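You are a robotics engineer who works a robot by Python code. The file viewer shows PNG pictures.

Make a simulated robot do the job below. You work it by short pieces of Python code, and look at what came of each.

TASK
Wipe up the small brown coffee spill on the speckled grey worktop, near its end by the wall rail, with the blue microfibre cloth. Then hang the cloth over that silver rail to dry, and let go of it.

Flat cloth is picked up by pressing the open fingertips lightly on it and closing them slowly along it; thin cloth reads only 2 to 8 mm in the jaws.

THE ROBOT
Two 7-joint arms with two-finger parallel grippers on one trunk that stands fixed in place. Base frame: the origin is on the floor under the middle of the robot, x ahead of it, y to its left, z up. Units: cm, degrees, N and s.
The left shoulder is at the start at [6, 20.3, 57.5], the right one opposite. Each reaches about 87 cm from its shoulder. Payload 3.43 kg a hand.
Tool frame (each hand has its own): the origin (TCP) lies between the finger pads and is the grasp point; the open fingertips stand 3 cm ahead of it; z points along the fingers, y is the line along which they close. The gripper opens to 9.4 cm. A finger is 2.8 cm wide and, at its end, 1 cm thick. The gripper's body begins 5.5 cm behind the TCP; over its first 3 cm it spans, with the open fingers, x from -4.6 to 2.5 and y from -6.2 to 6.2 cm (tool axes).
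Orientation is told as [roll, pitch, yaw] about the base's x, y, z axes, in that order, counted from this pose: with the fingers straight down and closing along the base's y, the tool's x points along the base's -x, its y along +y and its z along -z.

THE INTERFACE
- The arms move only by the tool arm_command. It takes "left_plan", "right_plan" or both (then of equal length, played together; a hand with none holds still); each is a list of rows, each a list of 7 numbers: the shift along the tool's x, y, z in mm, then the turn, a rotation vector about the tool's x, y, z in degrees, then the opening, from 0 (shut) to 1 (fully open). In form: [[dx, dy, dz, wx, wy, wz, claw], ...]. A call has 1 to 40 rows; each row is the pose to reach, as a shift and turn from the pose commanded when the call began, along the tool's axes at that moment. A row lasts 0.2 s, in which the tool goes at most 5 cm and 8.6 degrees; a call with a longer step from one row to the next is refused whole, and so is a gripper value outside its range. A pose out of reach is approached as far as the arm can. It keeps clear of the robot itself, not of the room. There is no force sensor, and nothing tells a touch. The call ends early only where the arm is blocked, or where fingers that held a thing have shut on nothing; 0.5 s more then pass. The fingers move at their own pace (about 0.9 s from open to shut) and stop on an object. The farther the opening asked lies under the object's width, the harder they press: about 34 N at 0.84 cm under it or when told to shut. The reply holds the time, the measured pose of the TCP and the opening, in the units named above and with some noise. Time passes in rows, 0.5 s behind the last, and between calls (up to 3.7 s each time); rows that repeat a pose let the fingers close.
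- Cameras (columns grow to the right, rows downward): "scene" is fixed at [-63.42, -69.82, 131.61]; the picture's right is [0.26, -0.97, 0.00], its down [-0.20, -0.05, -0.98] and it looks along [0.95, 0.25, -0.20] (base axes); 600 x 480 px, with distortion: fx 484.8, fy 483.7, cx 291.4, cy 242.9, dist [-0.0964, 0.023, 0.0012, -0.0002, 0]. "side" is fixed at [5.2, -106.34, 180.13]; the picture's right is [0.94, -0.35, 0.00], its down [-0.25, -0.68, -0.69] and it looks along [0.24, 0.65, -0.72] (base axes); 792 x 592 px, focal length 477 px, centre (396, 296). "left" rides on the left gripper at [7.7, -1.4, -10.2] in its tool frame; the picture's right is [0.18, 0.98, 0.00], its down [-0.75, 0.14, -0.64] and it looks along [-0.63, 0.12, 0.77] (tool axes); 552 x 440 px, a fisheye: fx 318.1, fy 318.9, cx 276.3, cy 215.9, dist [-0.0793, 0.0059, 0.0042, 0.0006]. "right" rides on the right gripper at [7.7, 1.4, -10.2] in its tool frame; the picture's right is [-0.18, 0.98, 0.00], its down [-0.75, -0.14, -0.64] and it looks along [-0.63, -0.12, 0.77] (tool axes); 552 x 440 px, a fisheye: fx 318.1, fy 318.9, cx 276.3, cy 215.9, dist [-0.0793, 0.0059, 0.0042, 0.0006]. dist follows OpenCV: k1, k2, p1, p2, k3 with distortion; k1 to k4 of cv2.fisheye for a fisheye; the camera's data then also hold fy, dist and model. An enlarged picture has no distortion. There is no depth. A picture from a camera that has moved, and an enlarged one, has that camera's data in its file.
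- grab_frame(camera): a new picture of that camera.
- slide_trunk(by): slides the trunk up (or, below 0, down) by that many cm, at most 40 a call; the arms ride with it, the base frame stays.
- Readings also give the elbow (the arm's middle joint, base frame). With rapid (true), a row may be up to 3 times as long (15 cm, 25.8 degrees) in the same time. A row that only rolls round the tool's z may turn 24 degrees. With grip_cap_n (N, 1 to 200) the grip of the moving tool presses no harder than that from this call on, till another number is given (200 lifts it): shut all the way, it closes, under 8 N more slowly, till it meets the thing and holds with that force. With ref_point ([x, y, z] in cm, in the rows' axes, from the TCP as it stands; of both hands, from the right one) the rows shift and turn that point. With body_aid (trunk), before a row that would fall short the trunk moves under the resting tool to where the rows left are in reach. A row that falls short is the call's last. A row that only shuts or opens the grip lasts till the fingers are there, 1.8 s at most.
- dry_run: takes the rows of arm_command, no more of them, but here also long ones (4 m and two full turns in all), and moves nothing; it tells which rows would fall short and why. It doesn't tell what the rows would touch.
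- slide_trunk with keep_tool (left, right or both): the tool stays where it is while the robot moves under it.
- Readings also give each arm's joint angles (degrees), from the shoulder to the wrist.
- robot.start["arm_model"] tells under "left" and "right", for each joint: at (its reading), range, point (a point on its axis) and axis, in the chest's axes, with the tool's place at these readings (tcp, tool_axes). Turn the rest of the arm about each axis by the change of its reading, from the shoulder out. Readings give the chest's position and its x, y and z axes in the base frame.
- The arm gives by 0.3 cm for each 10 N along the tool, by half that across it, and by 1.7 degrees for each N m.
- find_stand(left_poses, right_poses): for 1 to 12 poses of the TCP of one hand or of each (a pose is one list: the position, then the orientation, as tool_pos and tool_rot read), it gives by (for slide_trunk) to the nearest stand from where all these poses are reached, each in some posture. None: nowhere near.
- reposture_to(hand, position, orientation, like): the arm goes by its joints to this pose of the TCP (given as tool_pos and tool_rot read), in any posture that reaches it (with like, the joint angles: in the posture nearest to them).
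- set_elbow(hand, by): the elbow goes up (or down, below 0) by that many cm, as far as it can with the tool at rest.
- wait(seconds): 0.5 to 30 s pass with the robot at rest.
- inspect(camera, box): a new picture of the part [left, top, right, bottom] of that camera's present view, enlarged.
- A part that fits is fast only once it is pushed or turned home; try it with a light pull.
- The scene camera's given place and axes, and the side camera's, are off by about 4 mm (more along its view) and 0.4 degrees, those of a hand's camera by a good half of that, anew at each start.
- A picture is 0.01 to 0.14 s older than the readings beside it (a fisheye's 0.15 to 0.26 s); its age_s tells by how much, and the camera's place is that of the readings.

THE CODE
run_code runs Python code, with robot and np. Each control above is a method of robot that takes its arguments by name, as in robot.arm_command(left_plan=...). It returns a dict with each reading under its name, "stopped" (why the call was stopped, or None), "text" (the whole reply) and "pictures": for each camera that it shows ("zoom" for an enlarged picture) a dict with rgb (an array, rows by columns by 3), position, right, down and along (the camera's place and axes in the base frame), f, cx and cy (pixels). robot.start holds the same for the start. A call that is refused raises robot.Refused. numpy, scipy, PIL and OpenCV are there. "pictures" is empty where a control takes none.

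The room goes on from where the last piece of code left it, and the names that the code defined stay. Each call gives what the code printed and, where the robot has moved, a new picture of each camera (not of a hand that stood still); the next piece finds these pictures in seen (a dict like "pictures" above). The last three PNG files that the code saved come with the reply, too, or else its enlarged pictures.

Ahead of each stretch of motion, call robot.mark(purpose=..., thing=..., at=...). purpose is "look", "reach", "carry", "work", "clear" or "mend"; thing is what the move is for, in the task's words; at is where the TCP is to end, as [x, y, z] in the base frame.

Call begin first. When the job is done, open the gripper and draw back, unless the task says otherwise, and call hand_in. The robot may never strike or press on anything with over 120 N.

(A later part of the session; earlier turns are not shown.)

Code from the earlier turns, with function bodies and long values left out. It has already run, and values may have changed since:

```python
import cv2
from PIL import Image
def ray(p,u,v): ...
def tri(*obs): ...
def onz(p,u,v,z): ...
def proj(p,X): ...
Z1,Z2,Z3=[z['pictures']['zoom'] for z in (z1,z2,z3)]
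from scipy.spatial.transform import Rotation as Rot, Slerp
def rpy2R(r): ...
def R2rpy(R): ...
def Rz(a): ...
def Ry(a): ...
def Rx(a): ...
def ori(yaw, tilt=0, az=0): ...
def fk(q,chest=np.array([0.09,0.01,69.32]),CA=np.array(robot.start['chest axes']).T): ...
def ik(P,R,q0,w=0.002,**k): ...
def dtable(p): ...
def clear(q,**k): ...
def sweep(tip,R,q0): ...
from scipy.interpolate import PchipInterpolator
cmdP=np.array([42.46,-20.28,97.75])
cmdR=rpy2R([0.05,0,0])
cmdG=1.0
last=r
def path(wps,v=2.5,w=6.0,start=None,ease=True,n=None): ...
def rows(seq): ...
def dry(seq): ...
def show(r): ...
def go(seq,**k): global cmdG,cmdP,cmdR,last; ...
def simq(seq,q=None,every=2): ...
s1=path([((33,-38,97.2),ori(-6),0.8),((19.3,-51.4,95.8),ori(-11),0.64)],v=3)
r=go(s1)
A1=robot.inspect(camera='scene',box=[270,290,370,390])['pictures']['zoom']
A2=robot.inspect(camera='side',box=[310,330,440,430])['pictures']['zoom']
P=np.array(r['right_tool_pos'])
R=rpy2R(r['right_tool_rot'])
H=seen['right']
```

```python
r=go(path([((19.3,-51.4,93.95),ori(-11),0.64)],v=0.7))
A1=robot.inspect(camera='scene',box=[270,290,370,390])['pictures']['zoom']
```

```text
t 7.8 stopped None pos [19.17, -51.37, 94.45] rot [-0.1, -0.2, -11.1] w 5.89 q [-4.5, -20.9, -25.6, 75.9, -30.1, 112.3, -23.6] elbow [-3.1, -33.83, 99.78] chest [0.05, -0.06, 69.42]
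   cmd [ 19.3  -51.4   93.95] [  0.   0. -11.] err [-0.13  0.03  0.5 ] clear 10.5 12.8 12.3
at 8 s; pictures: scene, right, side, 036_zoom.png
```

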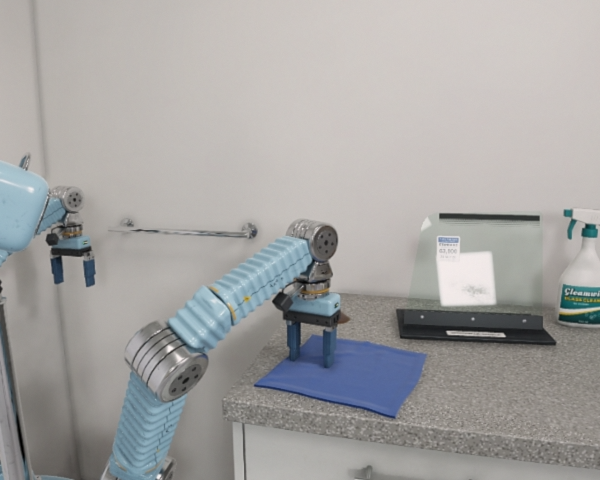

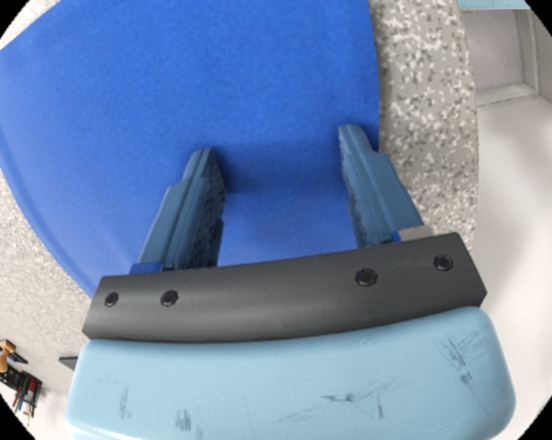

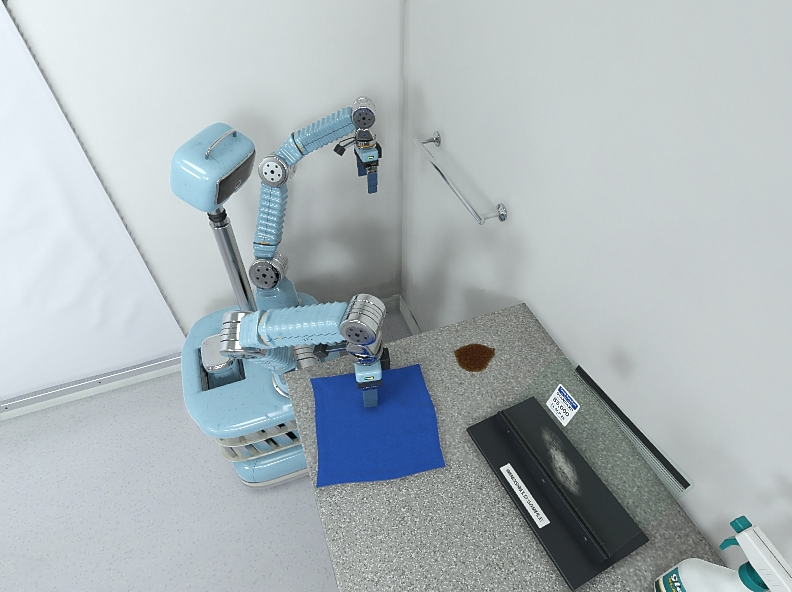

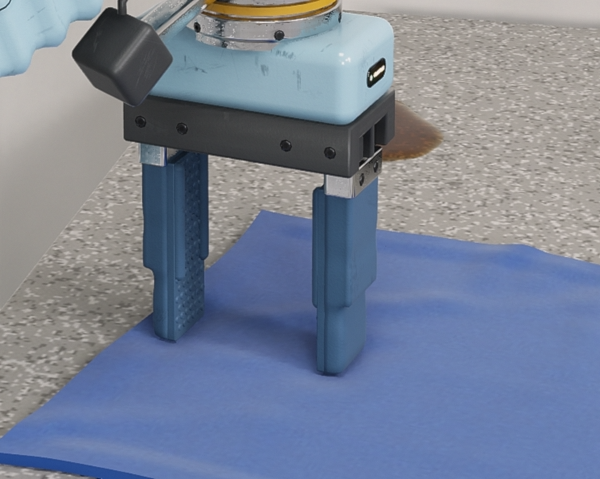

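```python
seq=[(np.array([19.28,-51.4,94.15]),ori(-11),g) for g in list(np.linspace(0.64,0,13)[1:])+[0,0]]
r=go(seq)
A1=robot.inspect(camera='scene',box=[240,280,440,430])['pictures']['zoom']
```

```text
t 12.5 stopped None pos [19.2, -51.39, 94.46] rot [-0.3, 0.0, -11.1] w 0.4 q [-4.4, -20.7, -25.6, 75.7, -30.2, 112.4, -23.6] elbow [-2.99, -33.63, 100.0] chest [0.04, -0.07, 69.4]
   cmd [ 19.28 -51.4   94.15] [  0.   0. -11.] err [-0.08  0.01  0.31] clear 10.5 12.8 12.3
at 13 s; pictures: scene, right, side, 039_zoom.png
```

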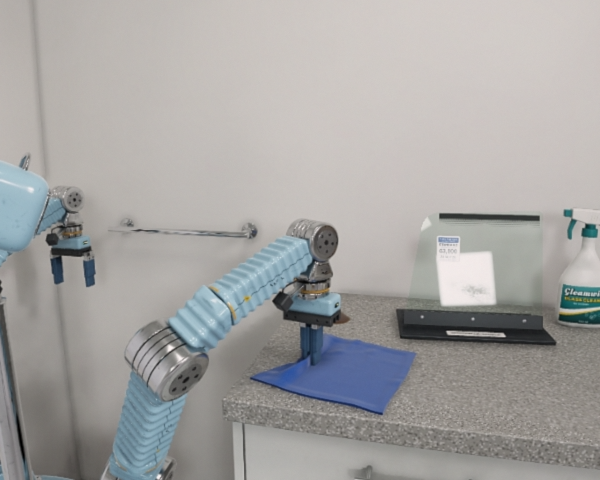

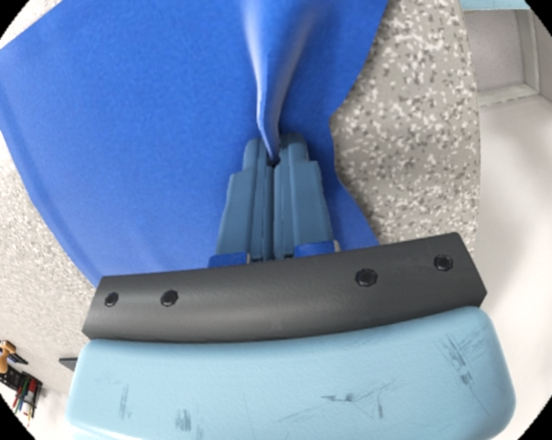

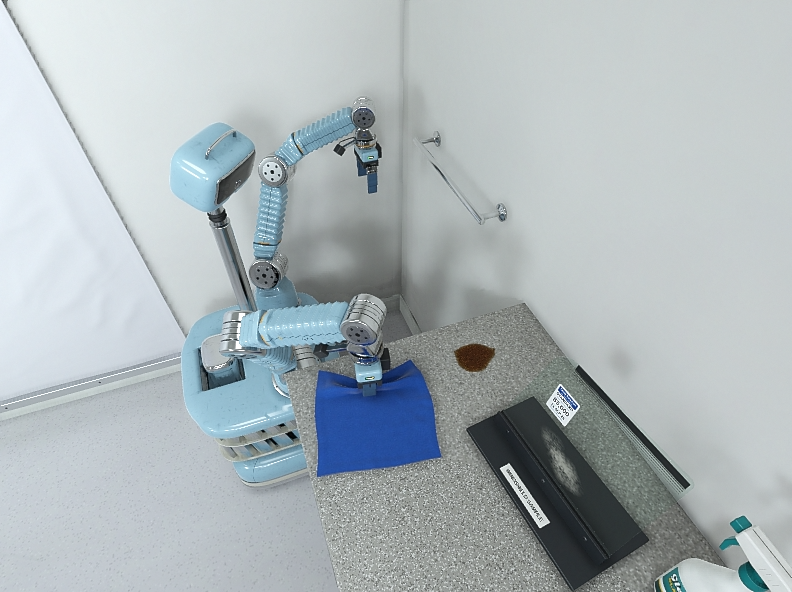

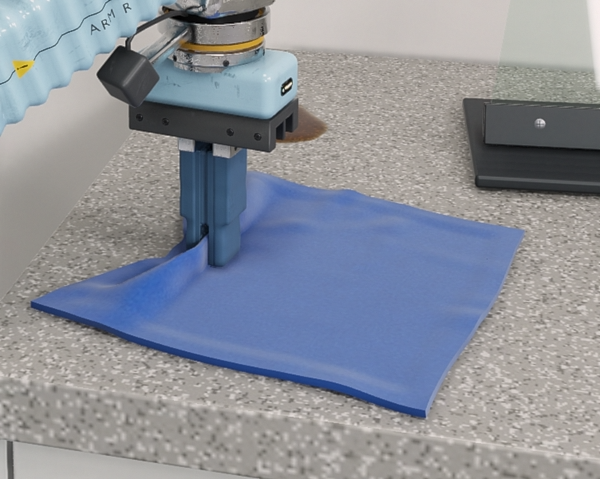

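```python
CP=np.array([0,-1.2,3.0])
def tipP(x,y,z,R): return np.array([x,y,z])-R@CP
RW=ori(-98,38,-8)
Ra=ori(-25,8,-60);Rb=ori(-62,24,-25)
s2=path([(tipP(21,-52,94,Ra),Ra,0),(tipP(28,-50.5,96,Rb),Rb,0),(tipP(37,-49,92.6,RW),RW,0)],v=2.0,w=7)
print(len(s2),dry(s2));q=simq(s2)
s3=path([(tipP(53.5,-48,91.3,RW),RW,0),(tipP(53.5,-54,91.3,RW),RW,0),(tipP(39,-54,91.3,RW),RW,0)],v=3,start=s2[-1])
print(len(s3),dry(s2+s3));simq(s3,q)
```

```text
17 every row is in reach
0 [ 19.5 -51.3  94.6] [ -4. -21. -25.  76. -30. 112. -22.] 0.0 10.6 12.8 12.3 [ -2.9 -33.7  99.9]
2 [ 20.9 -50.7  96.6] [ -2. -20. -19.  74. -32. 110. -10.] 0.0 11.0 13.2 13.0 [ -2.6 -33.1 100.3]
4 [ 22.8 -50.2  97.7] [ -0. -20. -17.  73. -30. 106.   3.] 0.0 11.2 13.5 13.3 [ -2.4 -32.8 100.5]
6 [ 24.8 -49.8  98.5] [  1. -20. -15.  73. -27. 102.  16.] 0.0 11.4 13.7 13.6 [ -2.3 -32.4 100.6]
8 [ 27.  -49.5  99. ] [  3. -20. -12.  75. -25.  95.  29.] 0.0 11.8 14.1 13.9 [ -2.6 -32.  100.7]
10 [ 29.4 -49.3  98.9] [  5. -20. -12.  76. -21.  89.  41.] 0.0 11.9 14.2 14.0 [ -2.3 -31.8 100.9]
12 [ 32.  -49.1  98.1] [  6. -19. -13.  79. -16.  83.  52.] 0.0 11.9 14.2 13.8 [ -2.  -31.8 101. ]
14 [ 34.7 -48.9  96.6] [  7. -19. -13.  83. -12.  73.  63.] 0.0 12.0 14.4 13.7 [ -2.  -31.6 101. ]
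16 [ 36.1 -48.9  95.7] [  8. -19. -13.  86. -10.  68.  69.] 0.0 12.1 14.4 13.5 [ -2.  -31.5 101.1]
15 every row is in reach
0 [ 37.6 -48.7  95.6] [  8. -17. -13.  85. -10.  67.  69.] 0.0 11.8 14.0 13.5 [ -0.9 -31.7 101.2]
2 [ 44.9 -48.2  95. ] [  7.  -7. -12.  78. -10.  65.  72.] 0.0 10.8 13.1 13.1 [  5.2 -32.7 101.6]
4 [ 50.7 -47.9  94.6] [  7.   2. -11.  69.  -9.  65.  74.] 0.0 10.3 12.4 12.4 [ 10.7 -33.2 101.1]
6 [ 52.6 -48.   94.4] [  7.   6. -11.  66.  -8.  65.  74.] 0.0 10.1 12.0 12.0 [ 12.7 -33.3 100.7]
8 [ 52.6 -53.9  94.4] [ 15.  12. -13.  54.   1.  70.  64.] 0.0 8.3 9.8 9.8 [ 15.8 -34.9  99.1]
10 [ 49.8 -53.9  94.4] [ 15.   6. -14.  61.   0.  69.  63.] 0.0 9.1 10.9 10.9 [ 12.8 -34.4 100.1]
12 [ 42.7 -53.9  94.4] [ 16.  -5. -15.  73.  -0.  67.  60.] 0.0 10.5 12.8 12.7 [  6.3 -33.1 101.5]
14 [ 38.1 -53.9  94.4] [ 17. -11. -16.  79.  -0.  67.  57.] 0.0 11.3 13.6 13.2 [  2.5 -32.  101.7]
at 13 s; pictures: scene, side
```

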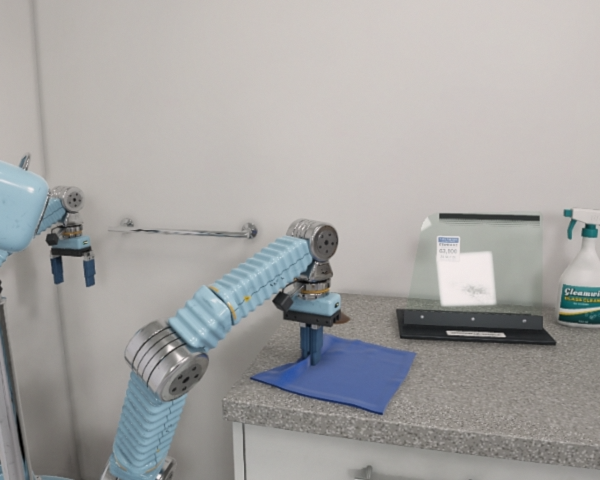

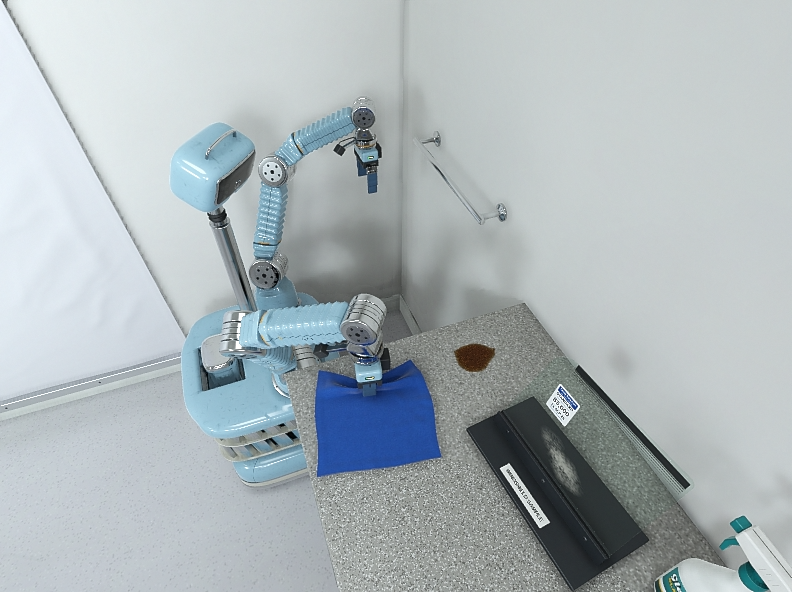

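```python
RW=ori(-100,40,-10)
Ra=ori(-25,10,-60);Rb=ori(-66,28,-25)
s2=path([(tipP(21,-52,94.5,Ra),Ra,0),(tipP(28,-51.5,98,Rb),Rb,0),(tipP(37.5,-50.8,92.4,RW),RW,0)],v=1.8,w=6.5)
t=dry(s2);print(len(s2),t)
if t.startswith('every'):
    robot.mark(purpose='carry',thing='blue microfibre cloth',at=[float(x) for x in s2[-1][0].round(1)])
    r=go(s2)
    A1=robot.inspect(camera='scene',box=[240,260,440,410])['pictures']['zoom']
    A2=robot.inspect(camera='side',box=[330,290,550,460])['pictures']['zoom']
```

```text
18 every row is in reach
t 16.7 stopped None pos [36.44, -50.62, 95.65] rot [40.1, -0.1, -100.1] w 0.41 q [9.7, -18.9, -14.5, 85.9, -8.9, 65.3, 67.3] elbow [-2.02, -31.4, 101.12] chest [0.06, -0.07, 69.4]
   cmd [ 36.51 -50.62  95.47] [  40.    0. -100.] err [-0.07  0.    0.18] clear 12.1 14.5 13.5
at 17 s; pictures: scene, right, side, 046_zoom.png, 047_zoom.png
```

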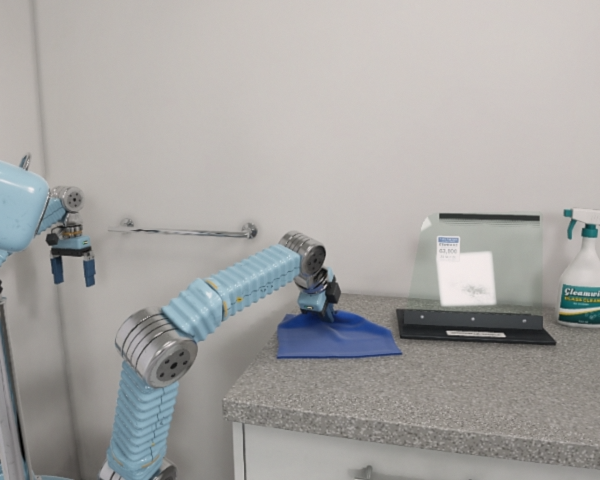

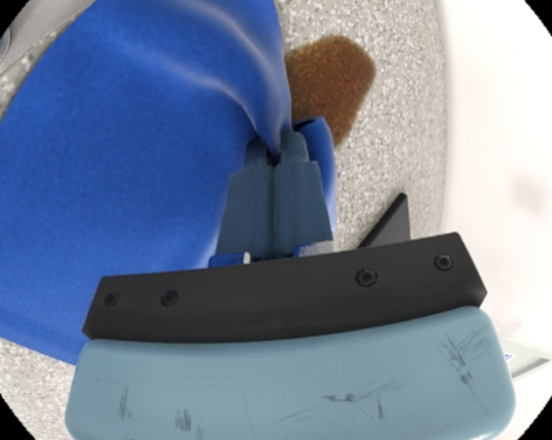

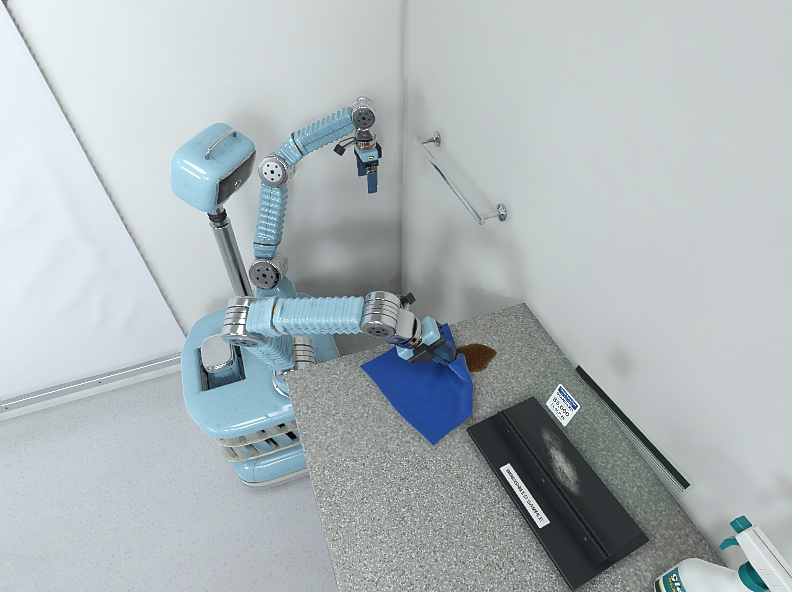

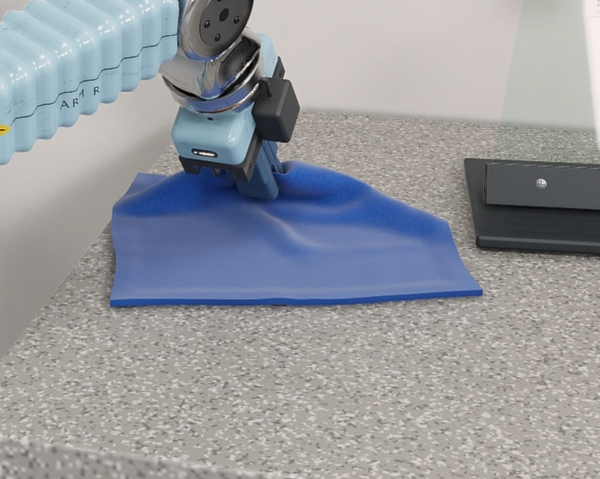

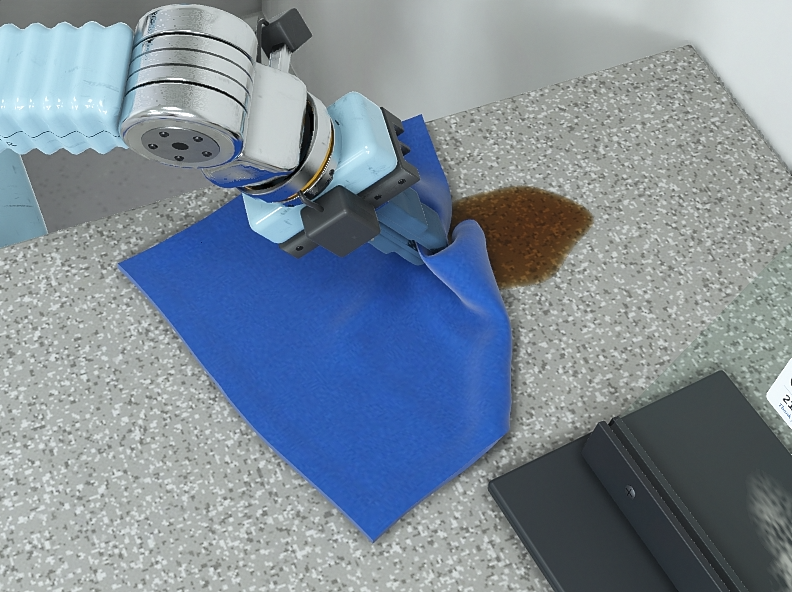

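```python
print([onz(A2,*uv,90.5) for uv in [(593,215),(520,186),(545,278),(510,287),(455,205)]])
ZW=91.1
seq=path([(tipP(38.5,-50.8,ZW,RW),RW,0)],v=0.7,ease=False)
seq+=path([(tipP(55,-51,ZW,RW),RW,0)],v=1.5,start=seq[-1])
t=dry(seq);print(len(seq),t)
if t.startswith('every'):
    robot.mark(purpose='work',thing='coffee spill',at=[float(x) for x in seq[-1][0].round(1)])
    r=go(seq)
    A1=robot.inspect(camera='scene',box=[240,250,440,400])['pictures']['zoom']
    A2=robot.inspect(camera='side',box=[360,280,580,450])['pictures']['zoom']
```

```text
[array([ 50.99, -51.41,  90.5 ]), array([ 47.54, -47.49,  90.5 ]), array([ 45.59, -54.82,  90.5 ]), array([ 43.14, -54.65,  90.5 ]), array([ 42.69, -47.39,  90.5 ])]
17 every row is in reach
t 20.5 stopped None pos [53.81, -50.78, 94.71] rot [40.1, -0.4, -99.9] w 0.41 q [8.9, 8.2, -13.4, 61.3, -5.3, 63.8, 71.5] elbow [14.27, -33.98, 99.94] chest [0.07, -0.05, 69.4]
   cmd [ 54.01 -50.82  94.17] [  40.    0. -100.] err [-0.2   0.04  0.54] clear 9.6 11.3 11.3
at 21 s; pictures: scene, right, side, 051_zoom.png, 052_zoom.png
```

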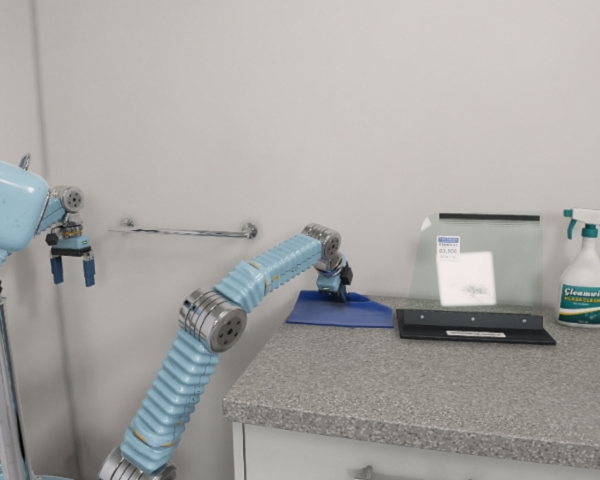

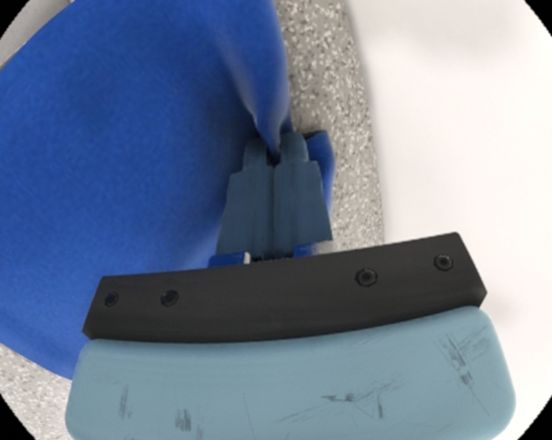

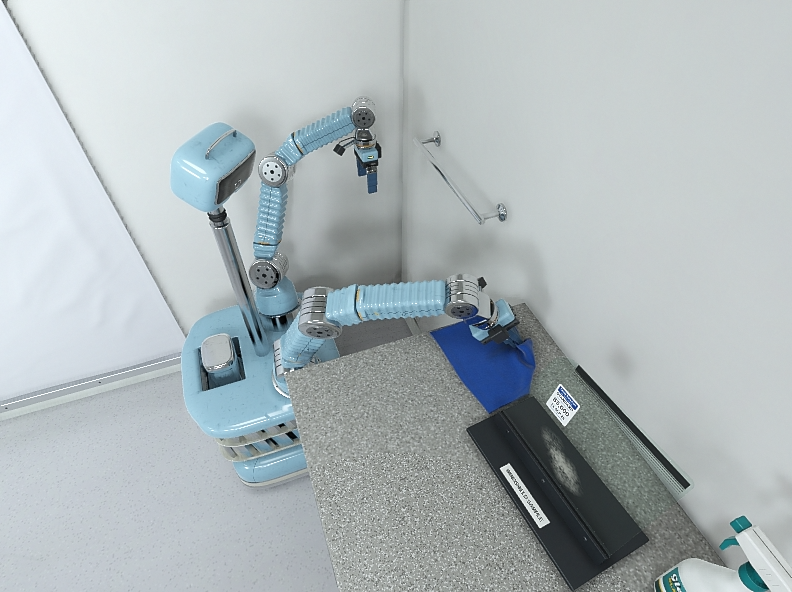

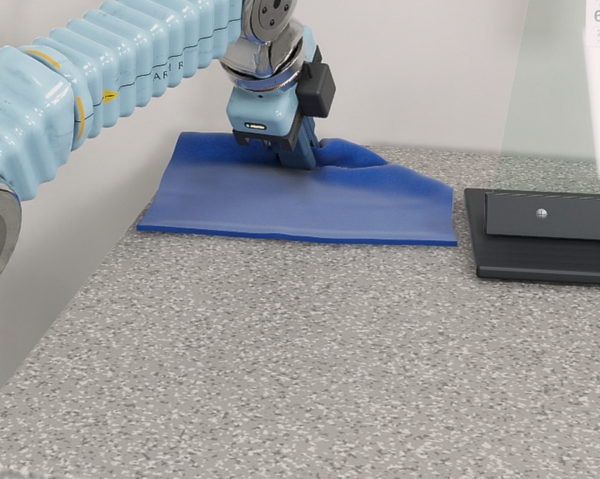

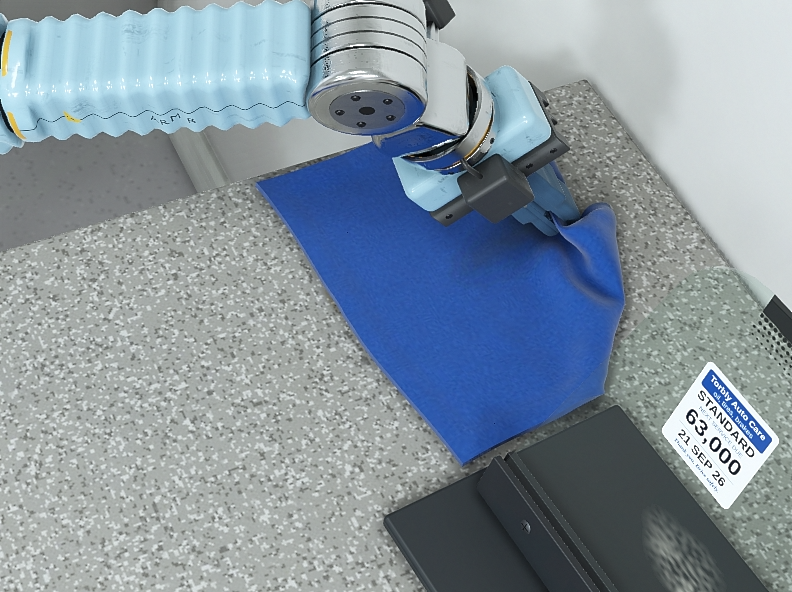

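```python
ZW=91.3
seq=path([(tipP(54.3,-49.2,ZW,RW),RW,0),(tipP(52,-48.4,ZW,RW),RW,0),(tipP(36.5,-48.4,ZW,RW),RW,0)],v=1.5)
t=dry(seq);print(len(seq),t)
if t.startswith('every'):
    robot.mark(purpose='work',thing='coffee spill',at=[float(x) for x in seq[-1][0].round(1)])
    r=go(seq)
    A1=robot.inspect(camera='scene',box=[240,250,440,400])['pictures']['zoom']
    A2=robot.inspect(camera='side',box=[350,280,570,450])['pictures']['zoom']
```

```text
16 every row is in reach
t 24.4 stopped None pos [35.48, -48.16, 94.44] rot [40.1, -0.3, -99.8] w 0.41 q [4.8, -23.4, -14.0, 92.8, -14.5, 63.4, 73.3] elbow [-4.53, -31.84, 100.4] chest [0.07, -0.06, 69.4]
   cmd [ 35.51 -48.22  94.37] [  40.    0. -100.] err [-0.03  0.06  0.07] clear 12.6 15.0 13.1
at 24 s; pictures: scene, right, side, 056_zoom.png, 057_zoom.png
```

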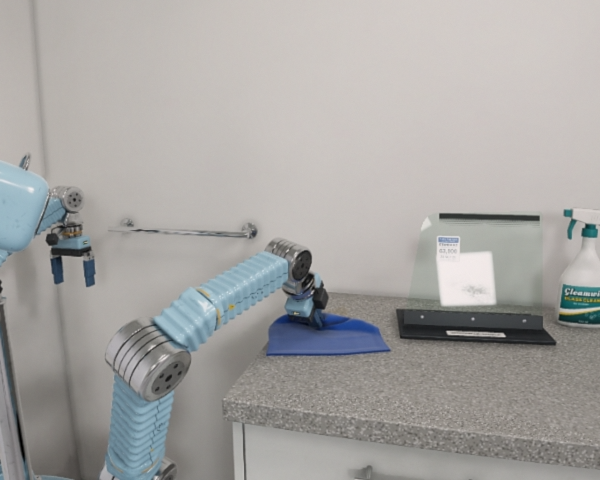

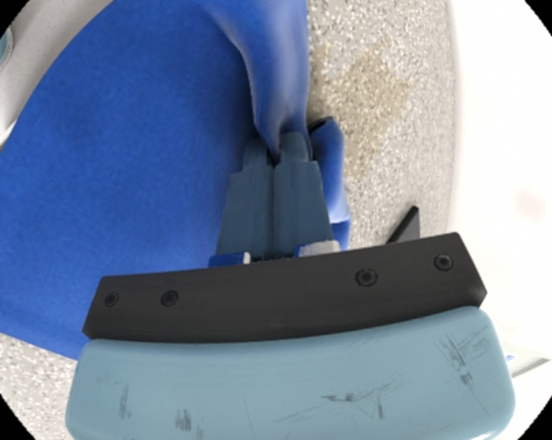

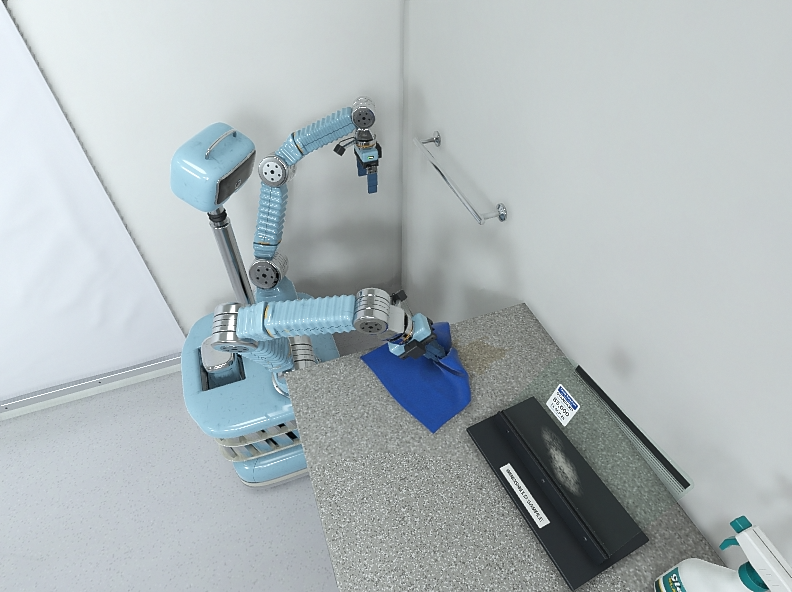

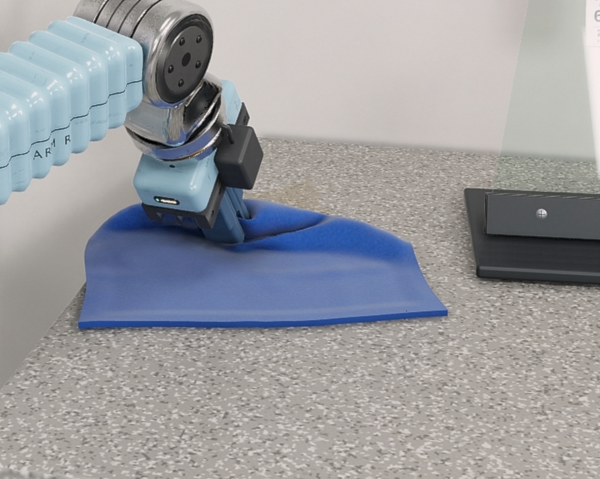

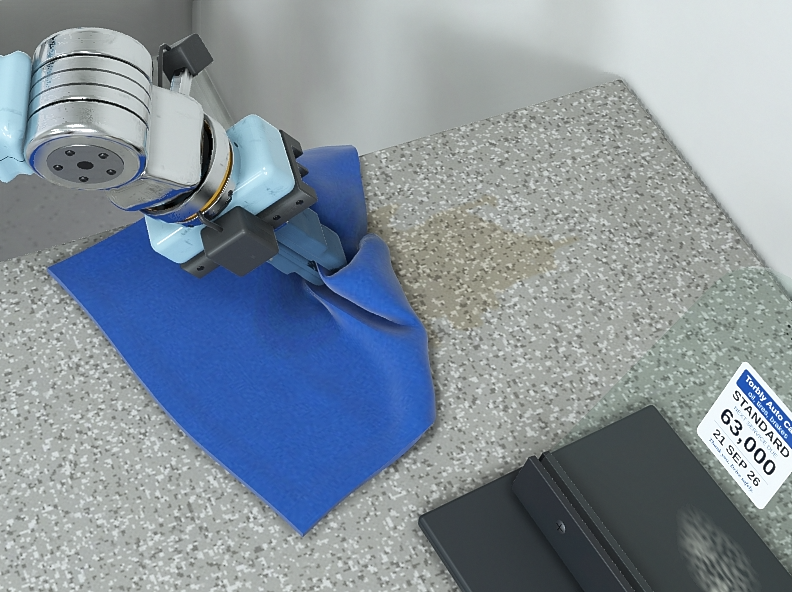

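```python
from scipy.ndimage import gaussian_filter
def topmap(p,z=90.5,x0=14,x1=66,y0=-68,y1=-36,s=14,off=(0.35,-0.33)):
    xs=np.arange(x0,x1,1/s);ys=np.arange(y1,y0,-1/s)
    X,Y=np.meshgrid(xs+off[0],ys+off[1]);D=np.stack([X,Y,np.full_like(X,z)],-1)-p['position']
    c=D@p['along'];u=p['cx']+p['f']*(D@p['right'])/c;v=p['cy']+p['f']*(D@p['down'])/c
    im=cv2.remap(p['rgb'],u.astype('f4'),v.astype('f4'),cv2.INTER_LINEAR)
    f=gaussian_filter(im.astype(float),(3,3,0));ch=(f[...,0]-f[...,2])/(f.mean(-1)+5)
    base=np.median(ch[(ch>-0.05)&(ch<0.1)&(f.mean(-1)>60)])
    heat=cv2.applyColorMap(np.clip((ch-base)/0.25*255,0,255).astype('u1'),cv2.COLORMAP_INFERNO)[...,::-1].copy()
    for a in (im,heat):
        for x in range(15,x1,5):
            cv2.line(a,((x-x0)*s,0),((x-x0)*s,8),(0,255,0),1);cv2.putText(a,str(x),((x-x0)*s-8,20),0,0.4,(0,255,0))
            for y in range(-40,y0,-5): cv2.circle(a,((x-x0)*s,(y1-y)*s),1,(0,255,0),-1)
        for y in range(-40,y0,-5): cv2.putText(a,str(y),(0,(y1-y)*s+4),0,0.4,(0,255,0))
    Image.fromarray(np.vstack([im,heat])).save('top.png')
    return ch-base
m=topmap(A2)
```

```text
at 24 s; pictures: top.png
```

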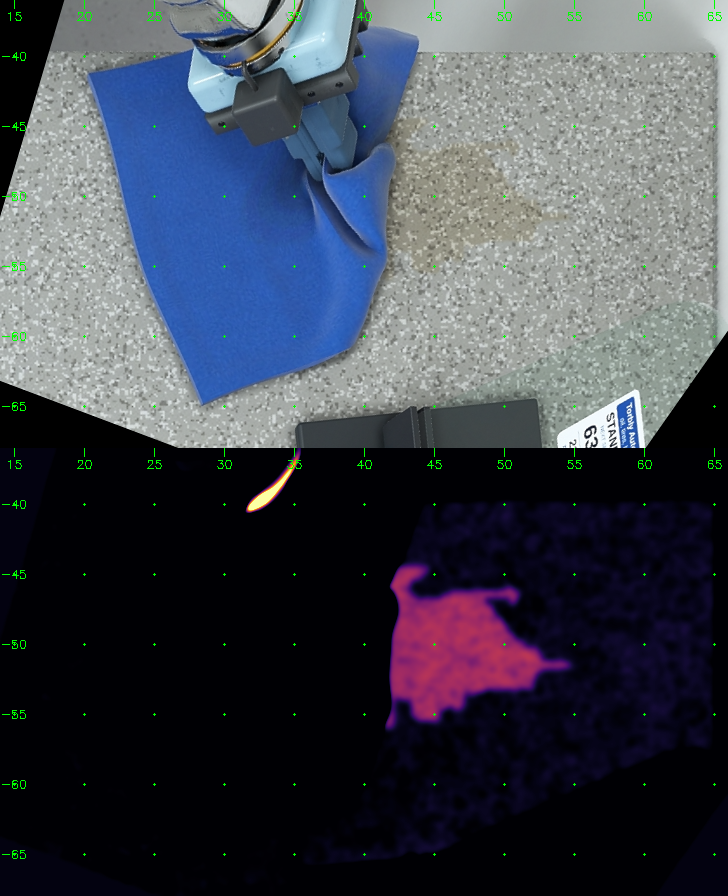

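```python
def W(x,y,z): return (tipP(x,y,z,RW),RW,0)
seq=path([W(38,-50.8,91.15),W(42,-52.7,91.15),W(56.5,-52.3,91.15)],v=1.5)
seq+=path([W(54.5,-50.8,91.05),W(50,-50.2,91.0),W(32,-50.2,91.0)],v=1.5,start=seq[-1])
t=dry(seq);print(len(seq),t);simq(seq,every=8)
if t.startswith('every'):
    robot.mark(purpose='work',thing='coffee spill',at=[float(x) for x in seq[-1][0].round(1)])
    r=go(seq)
    A2=robot.inspect(camera='side',box=[330,280,550,450])['pictures']['zoom'];m=topmap(A2)
```

```text
36 every row is in reach
0 [ 35.7 -48.7  94.3] [  5. -23. -15.  92. -14.  63.  73.] 0.0 12.4 14.7 12.9 [ -3.9 -31.8 100.4]
8 [ 45.2 -52.5  94.2] [  2.  -5. -23.  75.  -5.  62.  67.] 0.0 10.1 12.4 12.4 [  6.5 -33.5 101.3]
16 [ 55.5 -52.1  94.2] [  5.  14. -23.  54.   2.  66.  68.] 0.0 9.3 10.6 10.5 [ 17.2 -33.7  99.2]
24 [ 45.8 -50.   94.1] [ -1.  -6. -21.  79. -10.  61.  72.] 0.0 10.3 12.5 12.5 [  5.6 -33.3 101.4]
32 [ 34.  -50.   94.1] [  2. -24. -19.  92. -15.  64.  71.] 0.0 12.3 14.6 12.3 [ -5.1 -32.3  99.8]
35 [ 31.  -50.   94.1] [  2. -29. -19.  94. -16.  66.  70.] 0.0 13.5 16.0 12.4 [ -7.4 -31.8  99.1]
t 32.1 stopped None pos [30.96, -50.04, 94.29] rot [40.4, -0.2, -99.9] w 0.41 q [0.8, -29.2, -19.0, 94.1, -16.8, 66.5, 70.9] elbow [-7.8, -31.88, 98.76] chest [0.05, -0.05, 69.42]
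   cmd [ 31.01 -50.02  94.07] [  40.    0. -100.] err [-0.05 -0.02  0.22] clear 13.4 16.0 12.5
at 32 s; pictures: scene, right, side, top.png
```

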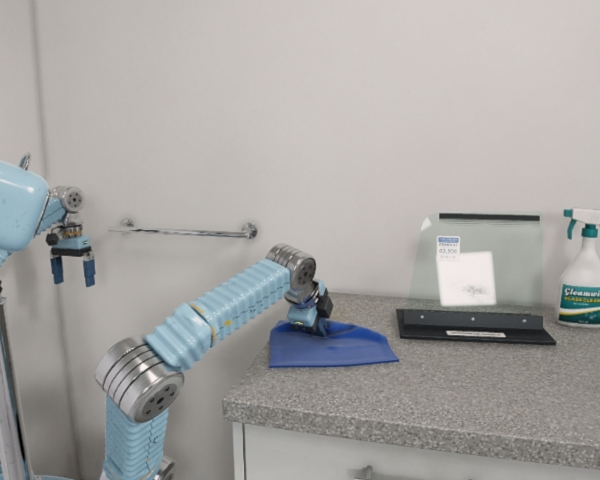

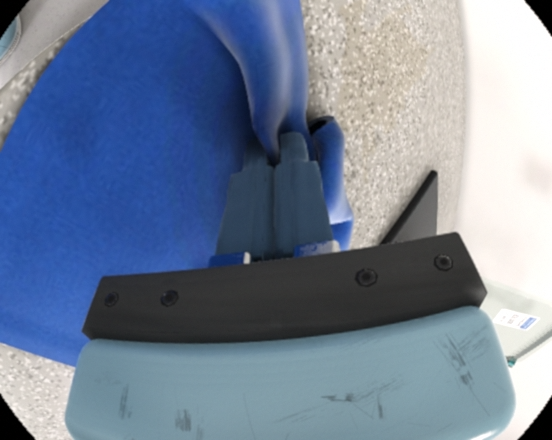

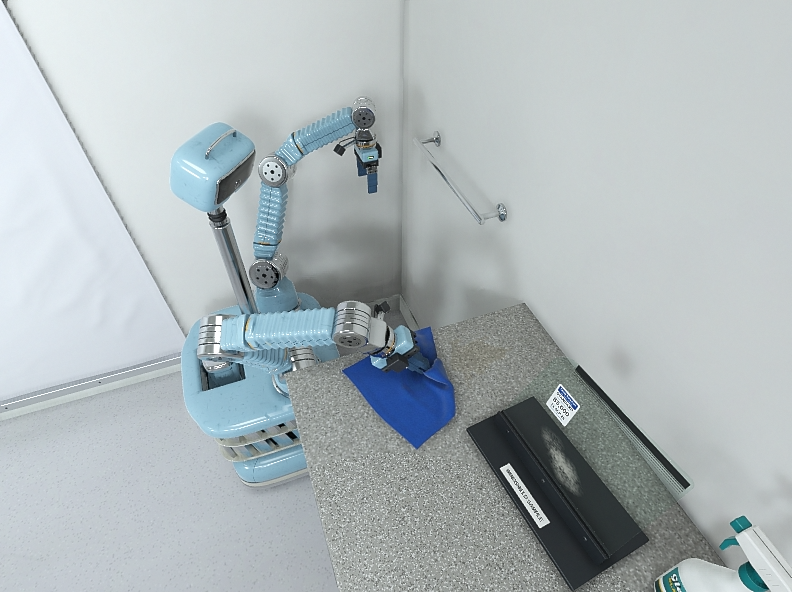

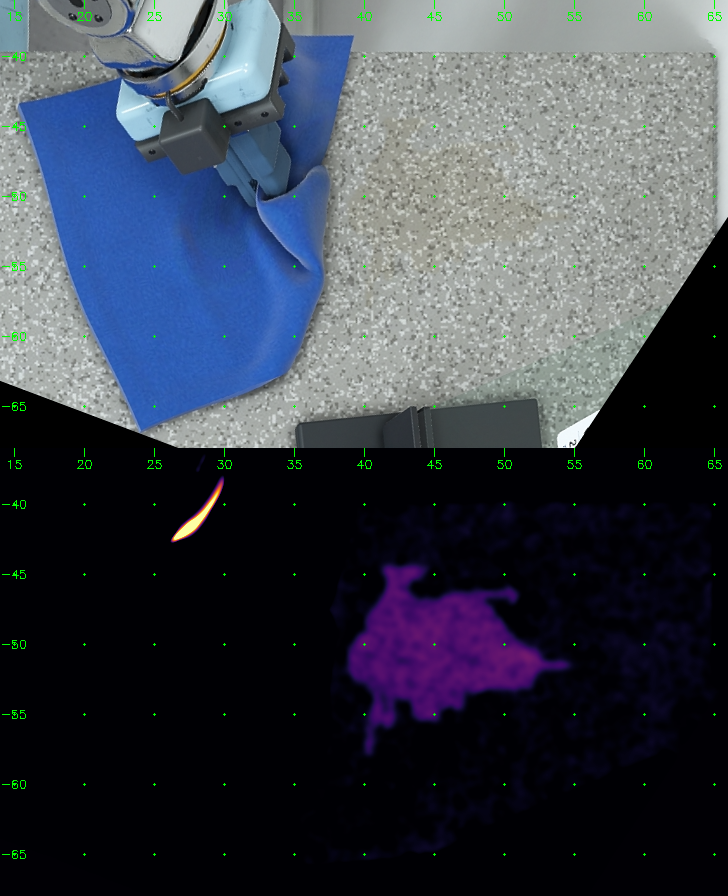

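```python
def lvl(m,x,y,rr=1.2,x0=14,y1=-36,s=14):
    i=int((y1-y)*s);j=int((x-x0)*s);k=int(rr*s);return round(float(m[i-k:i+k,j-k:j+k].mean()),3)
probe=[(41,-50),(45,-50),(48,-51),(51,-51.5),(44,-54),(42.5,-46),(57,-48),(48,-58),(48,-43)]
print([lvl(m,*p) for p in probe])
pts=[(x,np.interp(x,[32,44,53],[-50.2,-49.4,-49.2])) for x in [32.5,33.7]+list(np.arange(35.4,53,1.7))]
for k in range(1,4*14-6):
    a=2*np.pi*k/14
    pts.append((53.2+4.3*np.sin(a),-50.4+1.2*np.cos(a)))
xe=pts[-1][0]
pts+=[(x,np.interp(x,[33,53],[-50.6,-51.6])) for x in list(np.arange(xe-1.7,34.5,-1.7))+[33.5,33]]
seq=[W(x,y,91.12) for x,y in pts]
print(len(seq))
# split at turning points of the ovals
xs=np.array([p[0] for p in pts]);turn=[i for i in range(1,len(xs)-1) if (xs[i]-xs[i-1])*(xs[i+1]-xs[i])<=1e-9]
print(turn)
parts=[];a=0
while len(seq)-a>40:
    b=max(i for i in turn if i+1-a<=40)+1;parts.append(seq[a:b]);a=b
parts.append(seq[a:]);print([len(p) for p in parts])
t=dry(parts[0]);print(t);simq(parts[0],every=4)
if t.startswith('every'):
    robot.mark(purpose='work',thing='coffee spill',at=[float(x) for x in seq[-1][0].round(1)])
    for p in parts:
        r=go(p)
        if r['stopped']: break
    A2=robot.inspect(camera='side',box=[330,280,550,450])['pictures']['zoom'];m=topmap(A2)
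    print([lvl(m,*p) for p in probe])
```

```text
[0.054, 0.061, 0.057, 0.064, 0.047, 0.049, 0.005, 0.003, 0.004]
75
[15, 16, 22, 23, 29, 30, 36, 37, 43, 44, 50, 51, 57, 58]
[38, 37]
every row is in reach
0 [ 31.5 -50.   94.2] [  1. -28. -19.  94. -17.  66.  71.] 0.0 13.1 15.5 12.3 [ -7.1 -32.2  99. ]
4 [ 37.8 -49.6  94.2] [ -1. -19. -19.  89. -15.  63.  73.] 0.0 10.9 13.2 12.2 [ -2.1 -33.  100.5]
8 [ 44.6 -49.2  94.2] [ -2.  -9. -20.  81. -12.  61.  75.] 0.0 10.3 12.5 12.5 [  4.1 -33.3 101.3]
12 [ 51.4 -49.   94.2] [ -1.   3. -21.  70.  -8.  61.  74.] 0.0 10.3 12.4 12.4 [ 11.  -33.1 101.1]
16 [ 56.4 -50.5  94.2] [  3.  14. -21.  56.  -1.  65.  71.] 0.0 9.6 10.9 10.9 [ 17.3 -33.3  99.3]
20 [ 50.3 -51.3  94.2] [  3.   3. -21.  68.  -4.  62.  69.] 0.0 10.0 12.1 12.1 [ 11.  -33.5 100.9]
24 [ 48.8 -49.5  94.2] [  1.  -1. -19.  74.  -9.  61.  73.] 0.0 10.3 12.6 12.6 [  8.5 -33.2 101.3]
28 [ 55.6 -49.5  94.2] [  3.  11. -19.  60.  -4.  63.  73.] 0.0 9.9 11.4 11.4 [ 15.7 -33.2  99.9]
32 [ 54.1 -51.3  94.2] [  6.  10. -19.  60.  -2.  64.  70.] 0.0 9.6 11.2 11.2 [ 15.  -33.6  99.9]
36 [ 48.  -50.5  94.2] [  4.  -2. -18.  74.  -7.  61.  71.] 0.0 10.3 12.5 12.5 [  8.2 -33.3 101.3]
37 [ 48.  -50.   94.2] [  4.  -2. -17.  75.  -8.  61.  72.] 0.0 10.3 12.6 12.6 [  7.9 -33.2 101.4]
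t 40.1 stopped None pos [47.86, -49.98, 94.37] rot [40.1, -0.3, -100.2] w 0.41 q [3.6, -3.0, -17.0, 75.1, -8.9, 61.0, 72.6] elbow [7.47, -33.03, 101.5] chest [0.08, -0.07, 69.41]
   cmd [ 48.01 -49.96  94.19] [  40.    0. -100.] err [-0.15 -0.02  0.18] clear 10.3 12.7 12.7
t 47.8 stopped None pos [32.16, -50.4, 94.37] rot [40.4, 0.0, -100.0] w 0.41 q [7.0, -26.4, -17.1, 92.8, -11.7, 65.1, 67.1] elbow [-6.11, -31.14, 99.8] chest [0.05, -0.05, 69.38]
   cmd [ 32.01 -50.42  94.19] [  40.    0. -100.] err [0.15 0.02 0.18] clear 13.6 16.1 13.0
[-0.119, 0.012, 0.01, 0.012, -0.029, 0.011, 0.006, 0.005, 0.007]
at 48 s; pictures: scene, right, side, top.png
```

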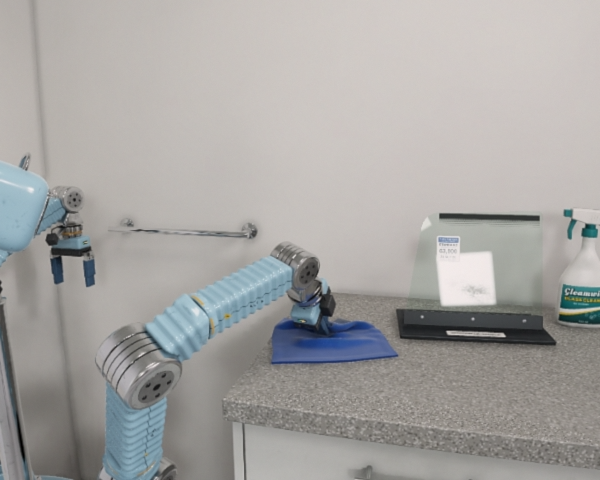

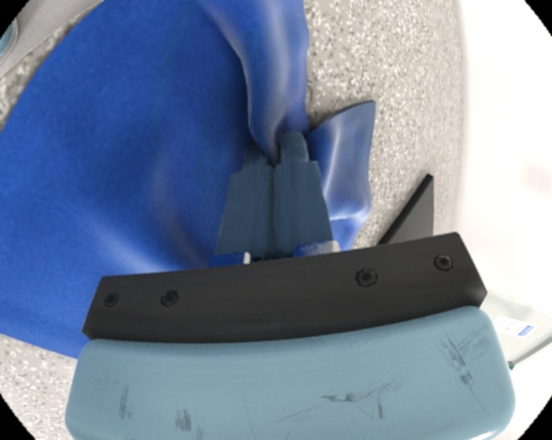

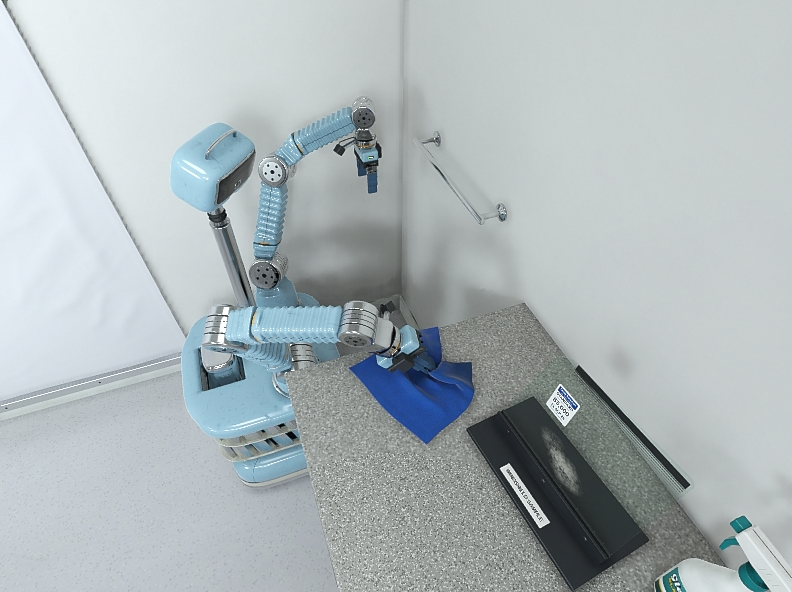

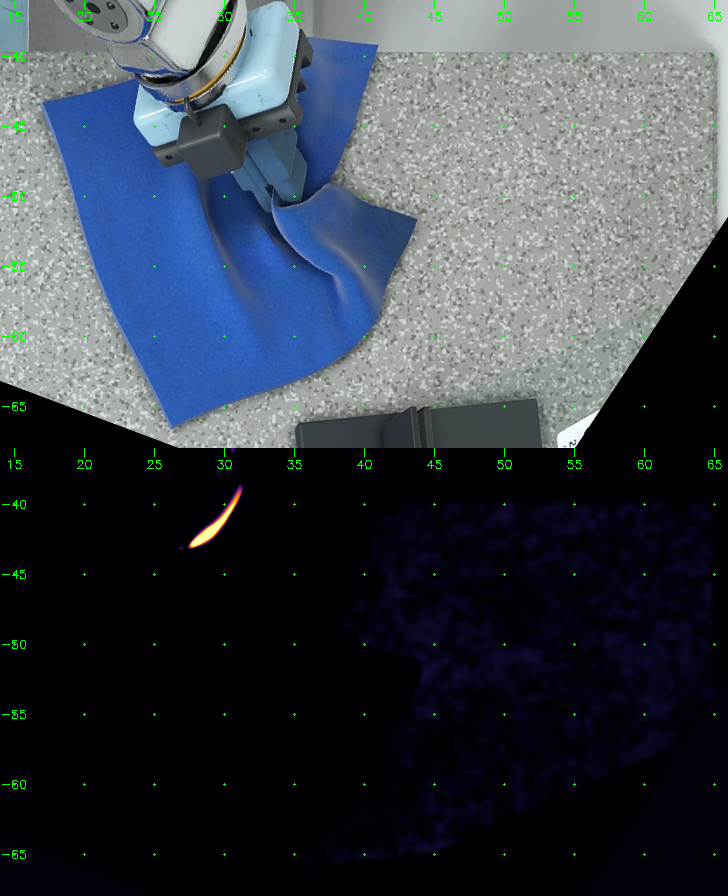

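```python
def avgzoom(cam,box,n=6):
    ps=[robot.inspect(camera=cam,box=box)['pictures']['zoom'] for _ in range(n)]
    p=dict(ps[0]);p['rgb']=np.mean([x['rgb'].astype(float) for x in ps],0).round().astype('u1');return p
Aa=avgzoom('side',[410,300,560,420])
m=topmap(Aa);print([lvl(m,*p) for p in probe])
mm=np.where(np.abs(m)<0.04,m,0.0)
Image.fromarray(cv2.applyColorMap(np.clip((gaussian_filter(mm,4)+0.015)/0.04*255,0,255).astype('u1'),cv2.COLORMAP_INFERNO)[...,::-1]).save('faint.png')
def tp(x,y,z,R): return np.array([x,y,z])-3*R[:,2]
for tip,R in [((63,-10,130),ori(-90,110)),((63,-10,132),ori(-90,115)),((63,-10,133),ori(-90,125)),((63,-10,128),ori(-90,100)),((63,-10,126),ori(-90,95))]:
    R1=ori(-100,75,-10);R2=ori(-92,100,-2)
    s=path([(tp(36,-48,112,R1),R1,0),(tp(50,-30,128,R2),R2,0),(tp(*tip,R),R,0)],v=3)
    print(tip,len(s),dry(s));simq(s,every=8)
```

```text
[-0.123, 0.009, 0.006, 0.008, -0.036, 0.007, 0.002, 0.001, 0.002]
(63, -10, 130) 26 every row is in reach
0 [ 32.  -50.4  95.2] [  7. -26. -17.  92. -11.  65.  67.] 0.0 13.5 16.0 13.1 [ -6.2 -31.   99.9]
8 [ 34.1 -46.  115.9] [  2. -29.  -6.  78.  -6.  48.  72.] 0.0 13.8 16.3 15.6 [ -7.2 -31.2  99.4]
16 [ 47.4 -29.4 127.6] [ 18. -11.  33.  67. -31.  26. 101.] 0.0 13.5 16.0 16.0 [  3.5 -29.3 102.6]
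24 [ 59.7 -10.8 129. ] [ -14.   26.   49.   46. -111.   41.  142.] 0.0 17.0 18.3 18.3 [ 21.9 -24.1  99.8]
25 [ 60.2 -10.  129. ] [ -16.   27.   48.   44. -112.   41.  142.] 0.0 17.6 18.9 18.9 [ 22.5 -23.3  99.5]
(63, -10, 132) 26 every row is in reach
0 [ 32.  -50.4  95.2] [  7. -26. -17.  92. -11.  65.  67.] 0.0 13.5 16.0 13.1 [ -6.2 -31.   99.9]
8 [ 34.1 -45.9 115.9] [  2. -29.  -6.  78.  -6.  47.  72.] 0.0 13.8 16.3 15.6 [ -7.3 -31.2  99.4]
16 [ 47.5 -29.3 127.7] [ 19. -10.  33.  67. -31.  26. 102.] 0.0 13.6 16.1 16.1 [  3.6 -29.3 102.7]
24 [ 59.8 -10.8 130.7] [ -16.   28.   48.   43. -116.   37.  144.] 0.0 17.6 18.9 18.9 [ 22.6 -23.3  99.5]
25 [ 60.3 -10.  130.7] [ -17.   29.   47.   41. -118.   37.  144.] 0.0 18.3 19.6 19.6 [ 23.2 -22.4  99.2]
(63, -10, 133) 26 every row is in reach
0 [ 32.  -50.4  95.2] [  7. -26. -17.  92. -11.  65.  67.] 0.0 13.5 16.0 13.1 [ -6.2 -31.   99.9]
8 [ 34.2 -45.9 116. ] [  2. -29.  -6.  78.  -6.  47.  72.] 0.0 13.8 16.3 15.6 [ -7.2 -31.1  99.4]
16 [ 47.6 -29.2 127.7] [ 20. -10.  34.  67. -31.  25. 102.] 0.0 13.6 16.1 16.1 [  3.6 -29.2 102.7]
24 [ 60.  -10.8 131.3] [  -9.   29.   54.   48. -139.   34.  164.] 0.0 16.4 17.3 17.3 [ 23.6 -24.8  98.7]
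25 [ 60.5 -10.  131.3] [ -11.   30.   54.   46. -142.   34.  165.] 0.0 17.0 17.8 17.8 [ 24.3 -24.   98.4]
(63, -10, 128) 26 every row is in reach
0 [ 32.  -50.4  95.2] [  7. -26. -17.  92. -11.  65.  67.] 0.0 13.5 16.0 13.1 [ -6.2 -31.   99.9]
8 [ 34.1 -46.  116. ] [  2. -28.  -6.  78.  -6.  48.  72.] 0.0 13.8 16.3 15.6 [ -7.2 -31.2  99.4]
16 [ 47.4 -29.4 127.5] [ 17. -11.  32.  67. -31.  26. 101.] 0.0 13.5 15.9 15.9 [  3.5 -29.4 102.6]
24 [ 59.6 -10.8 127.5] [-19.  27.  47.  39. -98.  49. 128.] 0.0 18.2 19.8 19.8 [ 22.  -22.5  99.9]
25 [ 60.  -10.  127.5] [-21.  29.  47.  36. -99.  49. 127.] 0.0 19.0 20.7 20.7 [ 22.6 -21.4  99.6]
(63, -10, 126) 26 every row is in reach
0 [ 32.  -50.4  95.2] [  7. -26. -17.  92. -11.  65.  67.] 0.0 13.5 16.0 13.1 [ -6.2 -31.   99.9]
8 [ 34.1 -46.  116. ] [  2. -28.  -6.  78.  -6.  48.  72.] 0.0 13.8 16.3 15.6 [ -7.2 -31.2  99.4]
16 [ 47.4 -29.4 127.5] [ 17. -10.  32.  67. -31.  27. 101.] 0.0 13.5 15.9 15.9 [  3.5 -29.4 102.6]
24 [ 59.5 -10.8 125.9] [-20.  27.  46.  39. -94.  53. 126.] 0.0 18.2 19.9 19.9 [ 21.8 -22.5 100. ]
25 [ 60.  -10.  125.7] [-21.  28.  45.  37. -95.  53. 125.] 0.0 18.9 20.6 20.6 [ 22.3 -21.6  99.8]
at 48 s; pictures: scene, side, top.png, faint.png
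```

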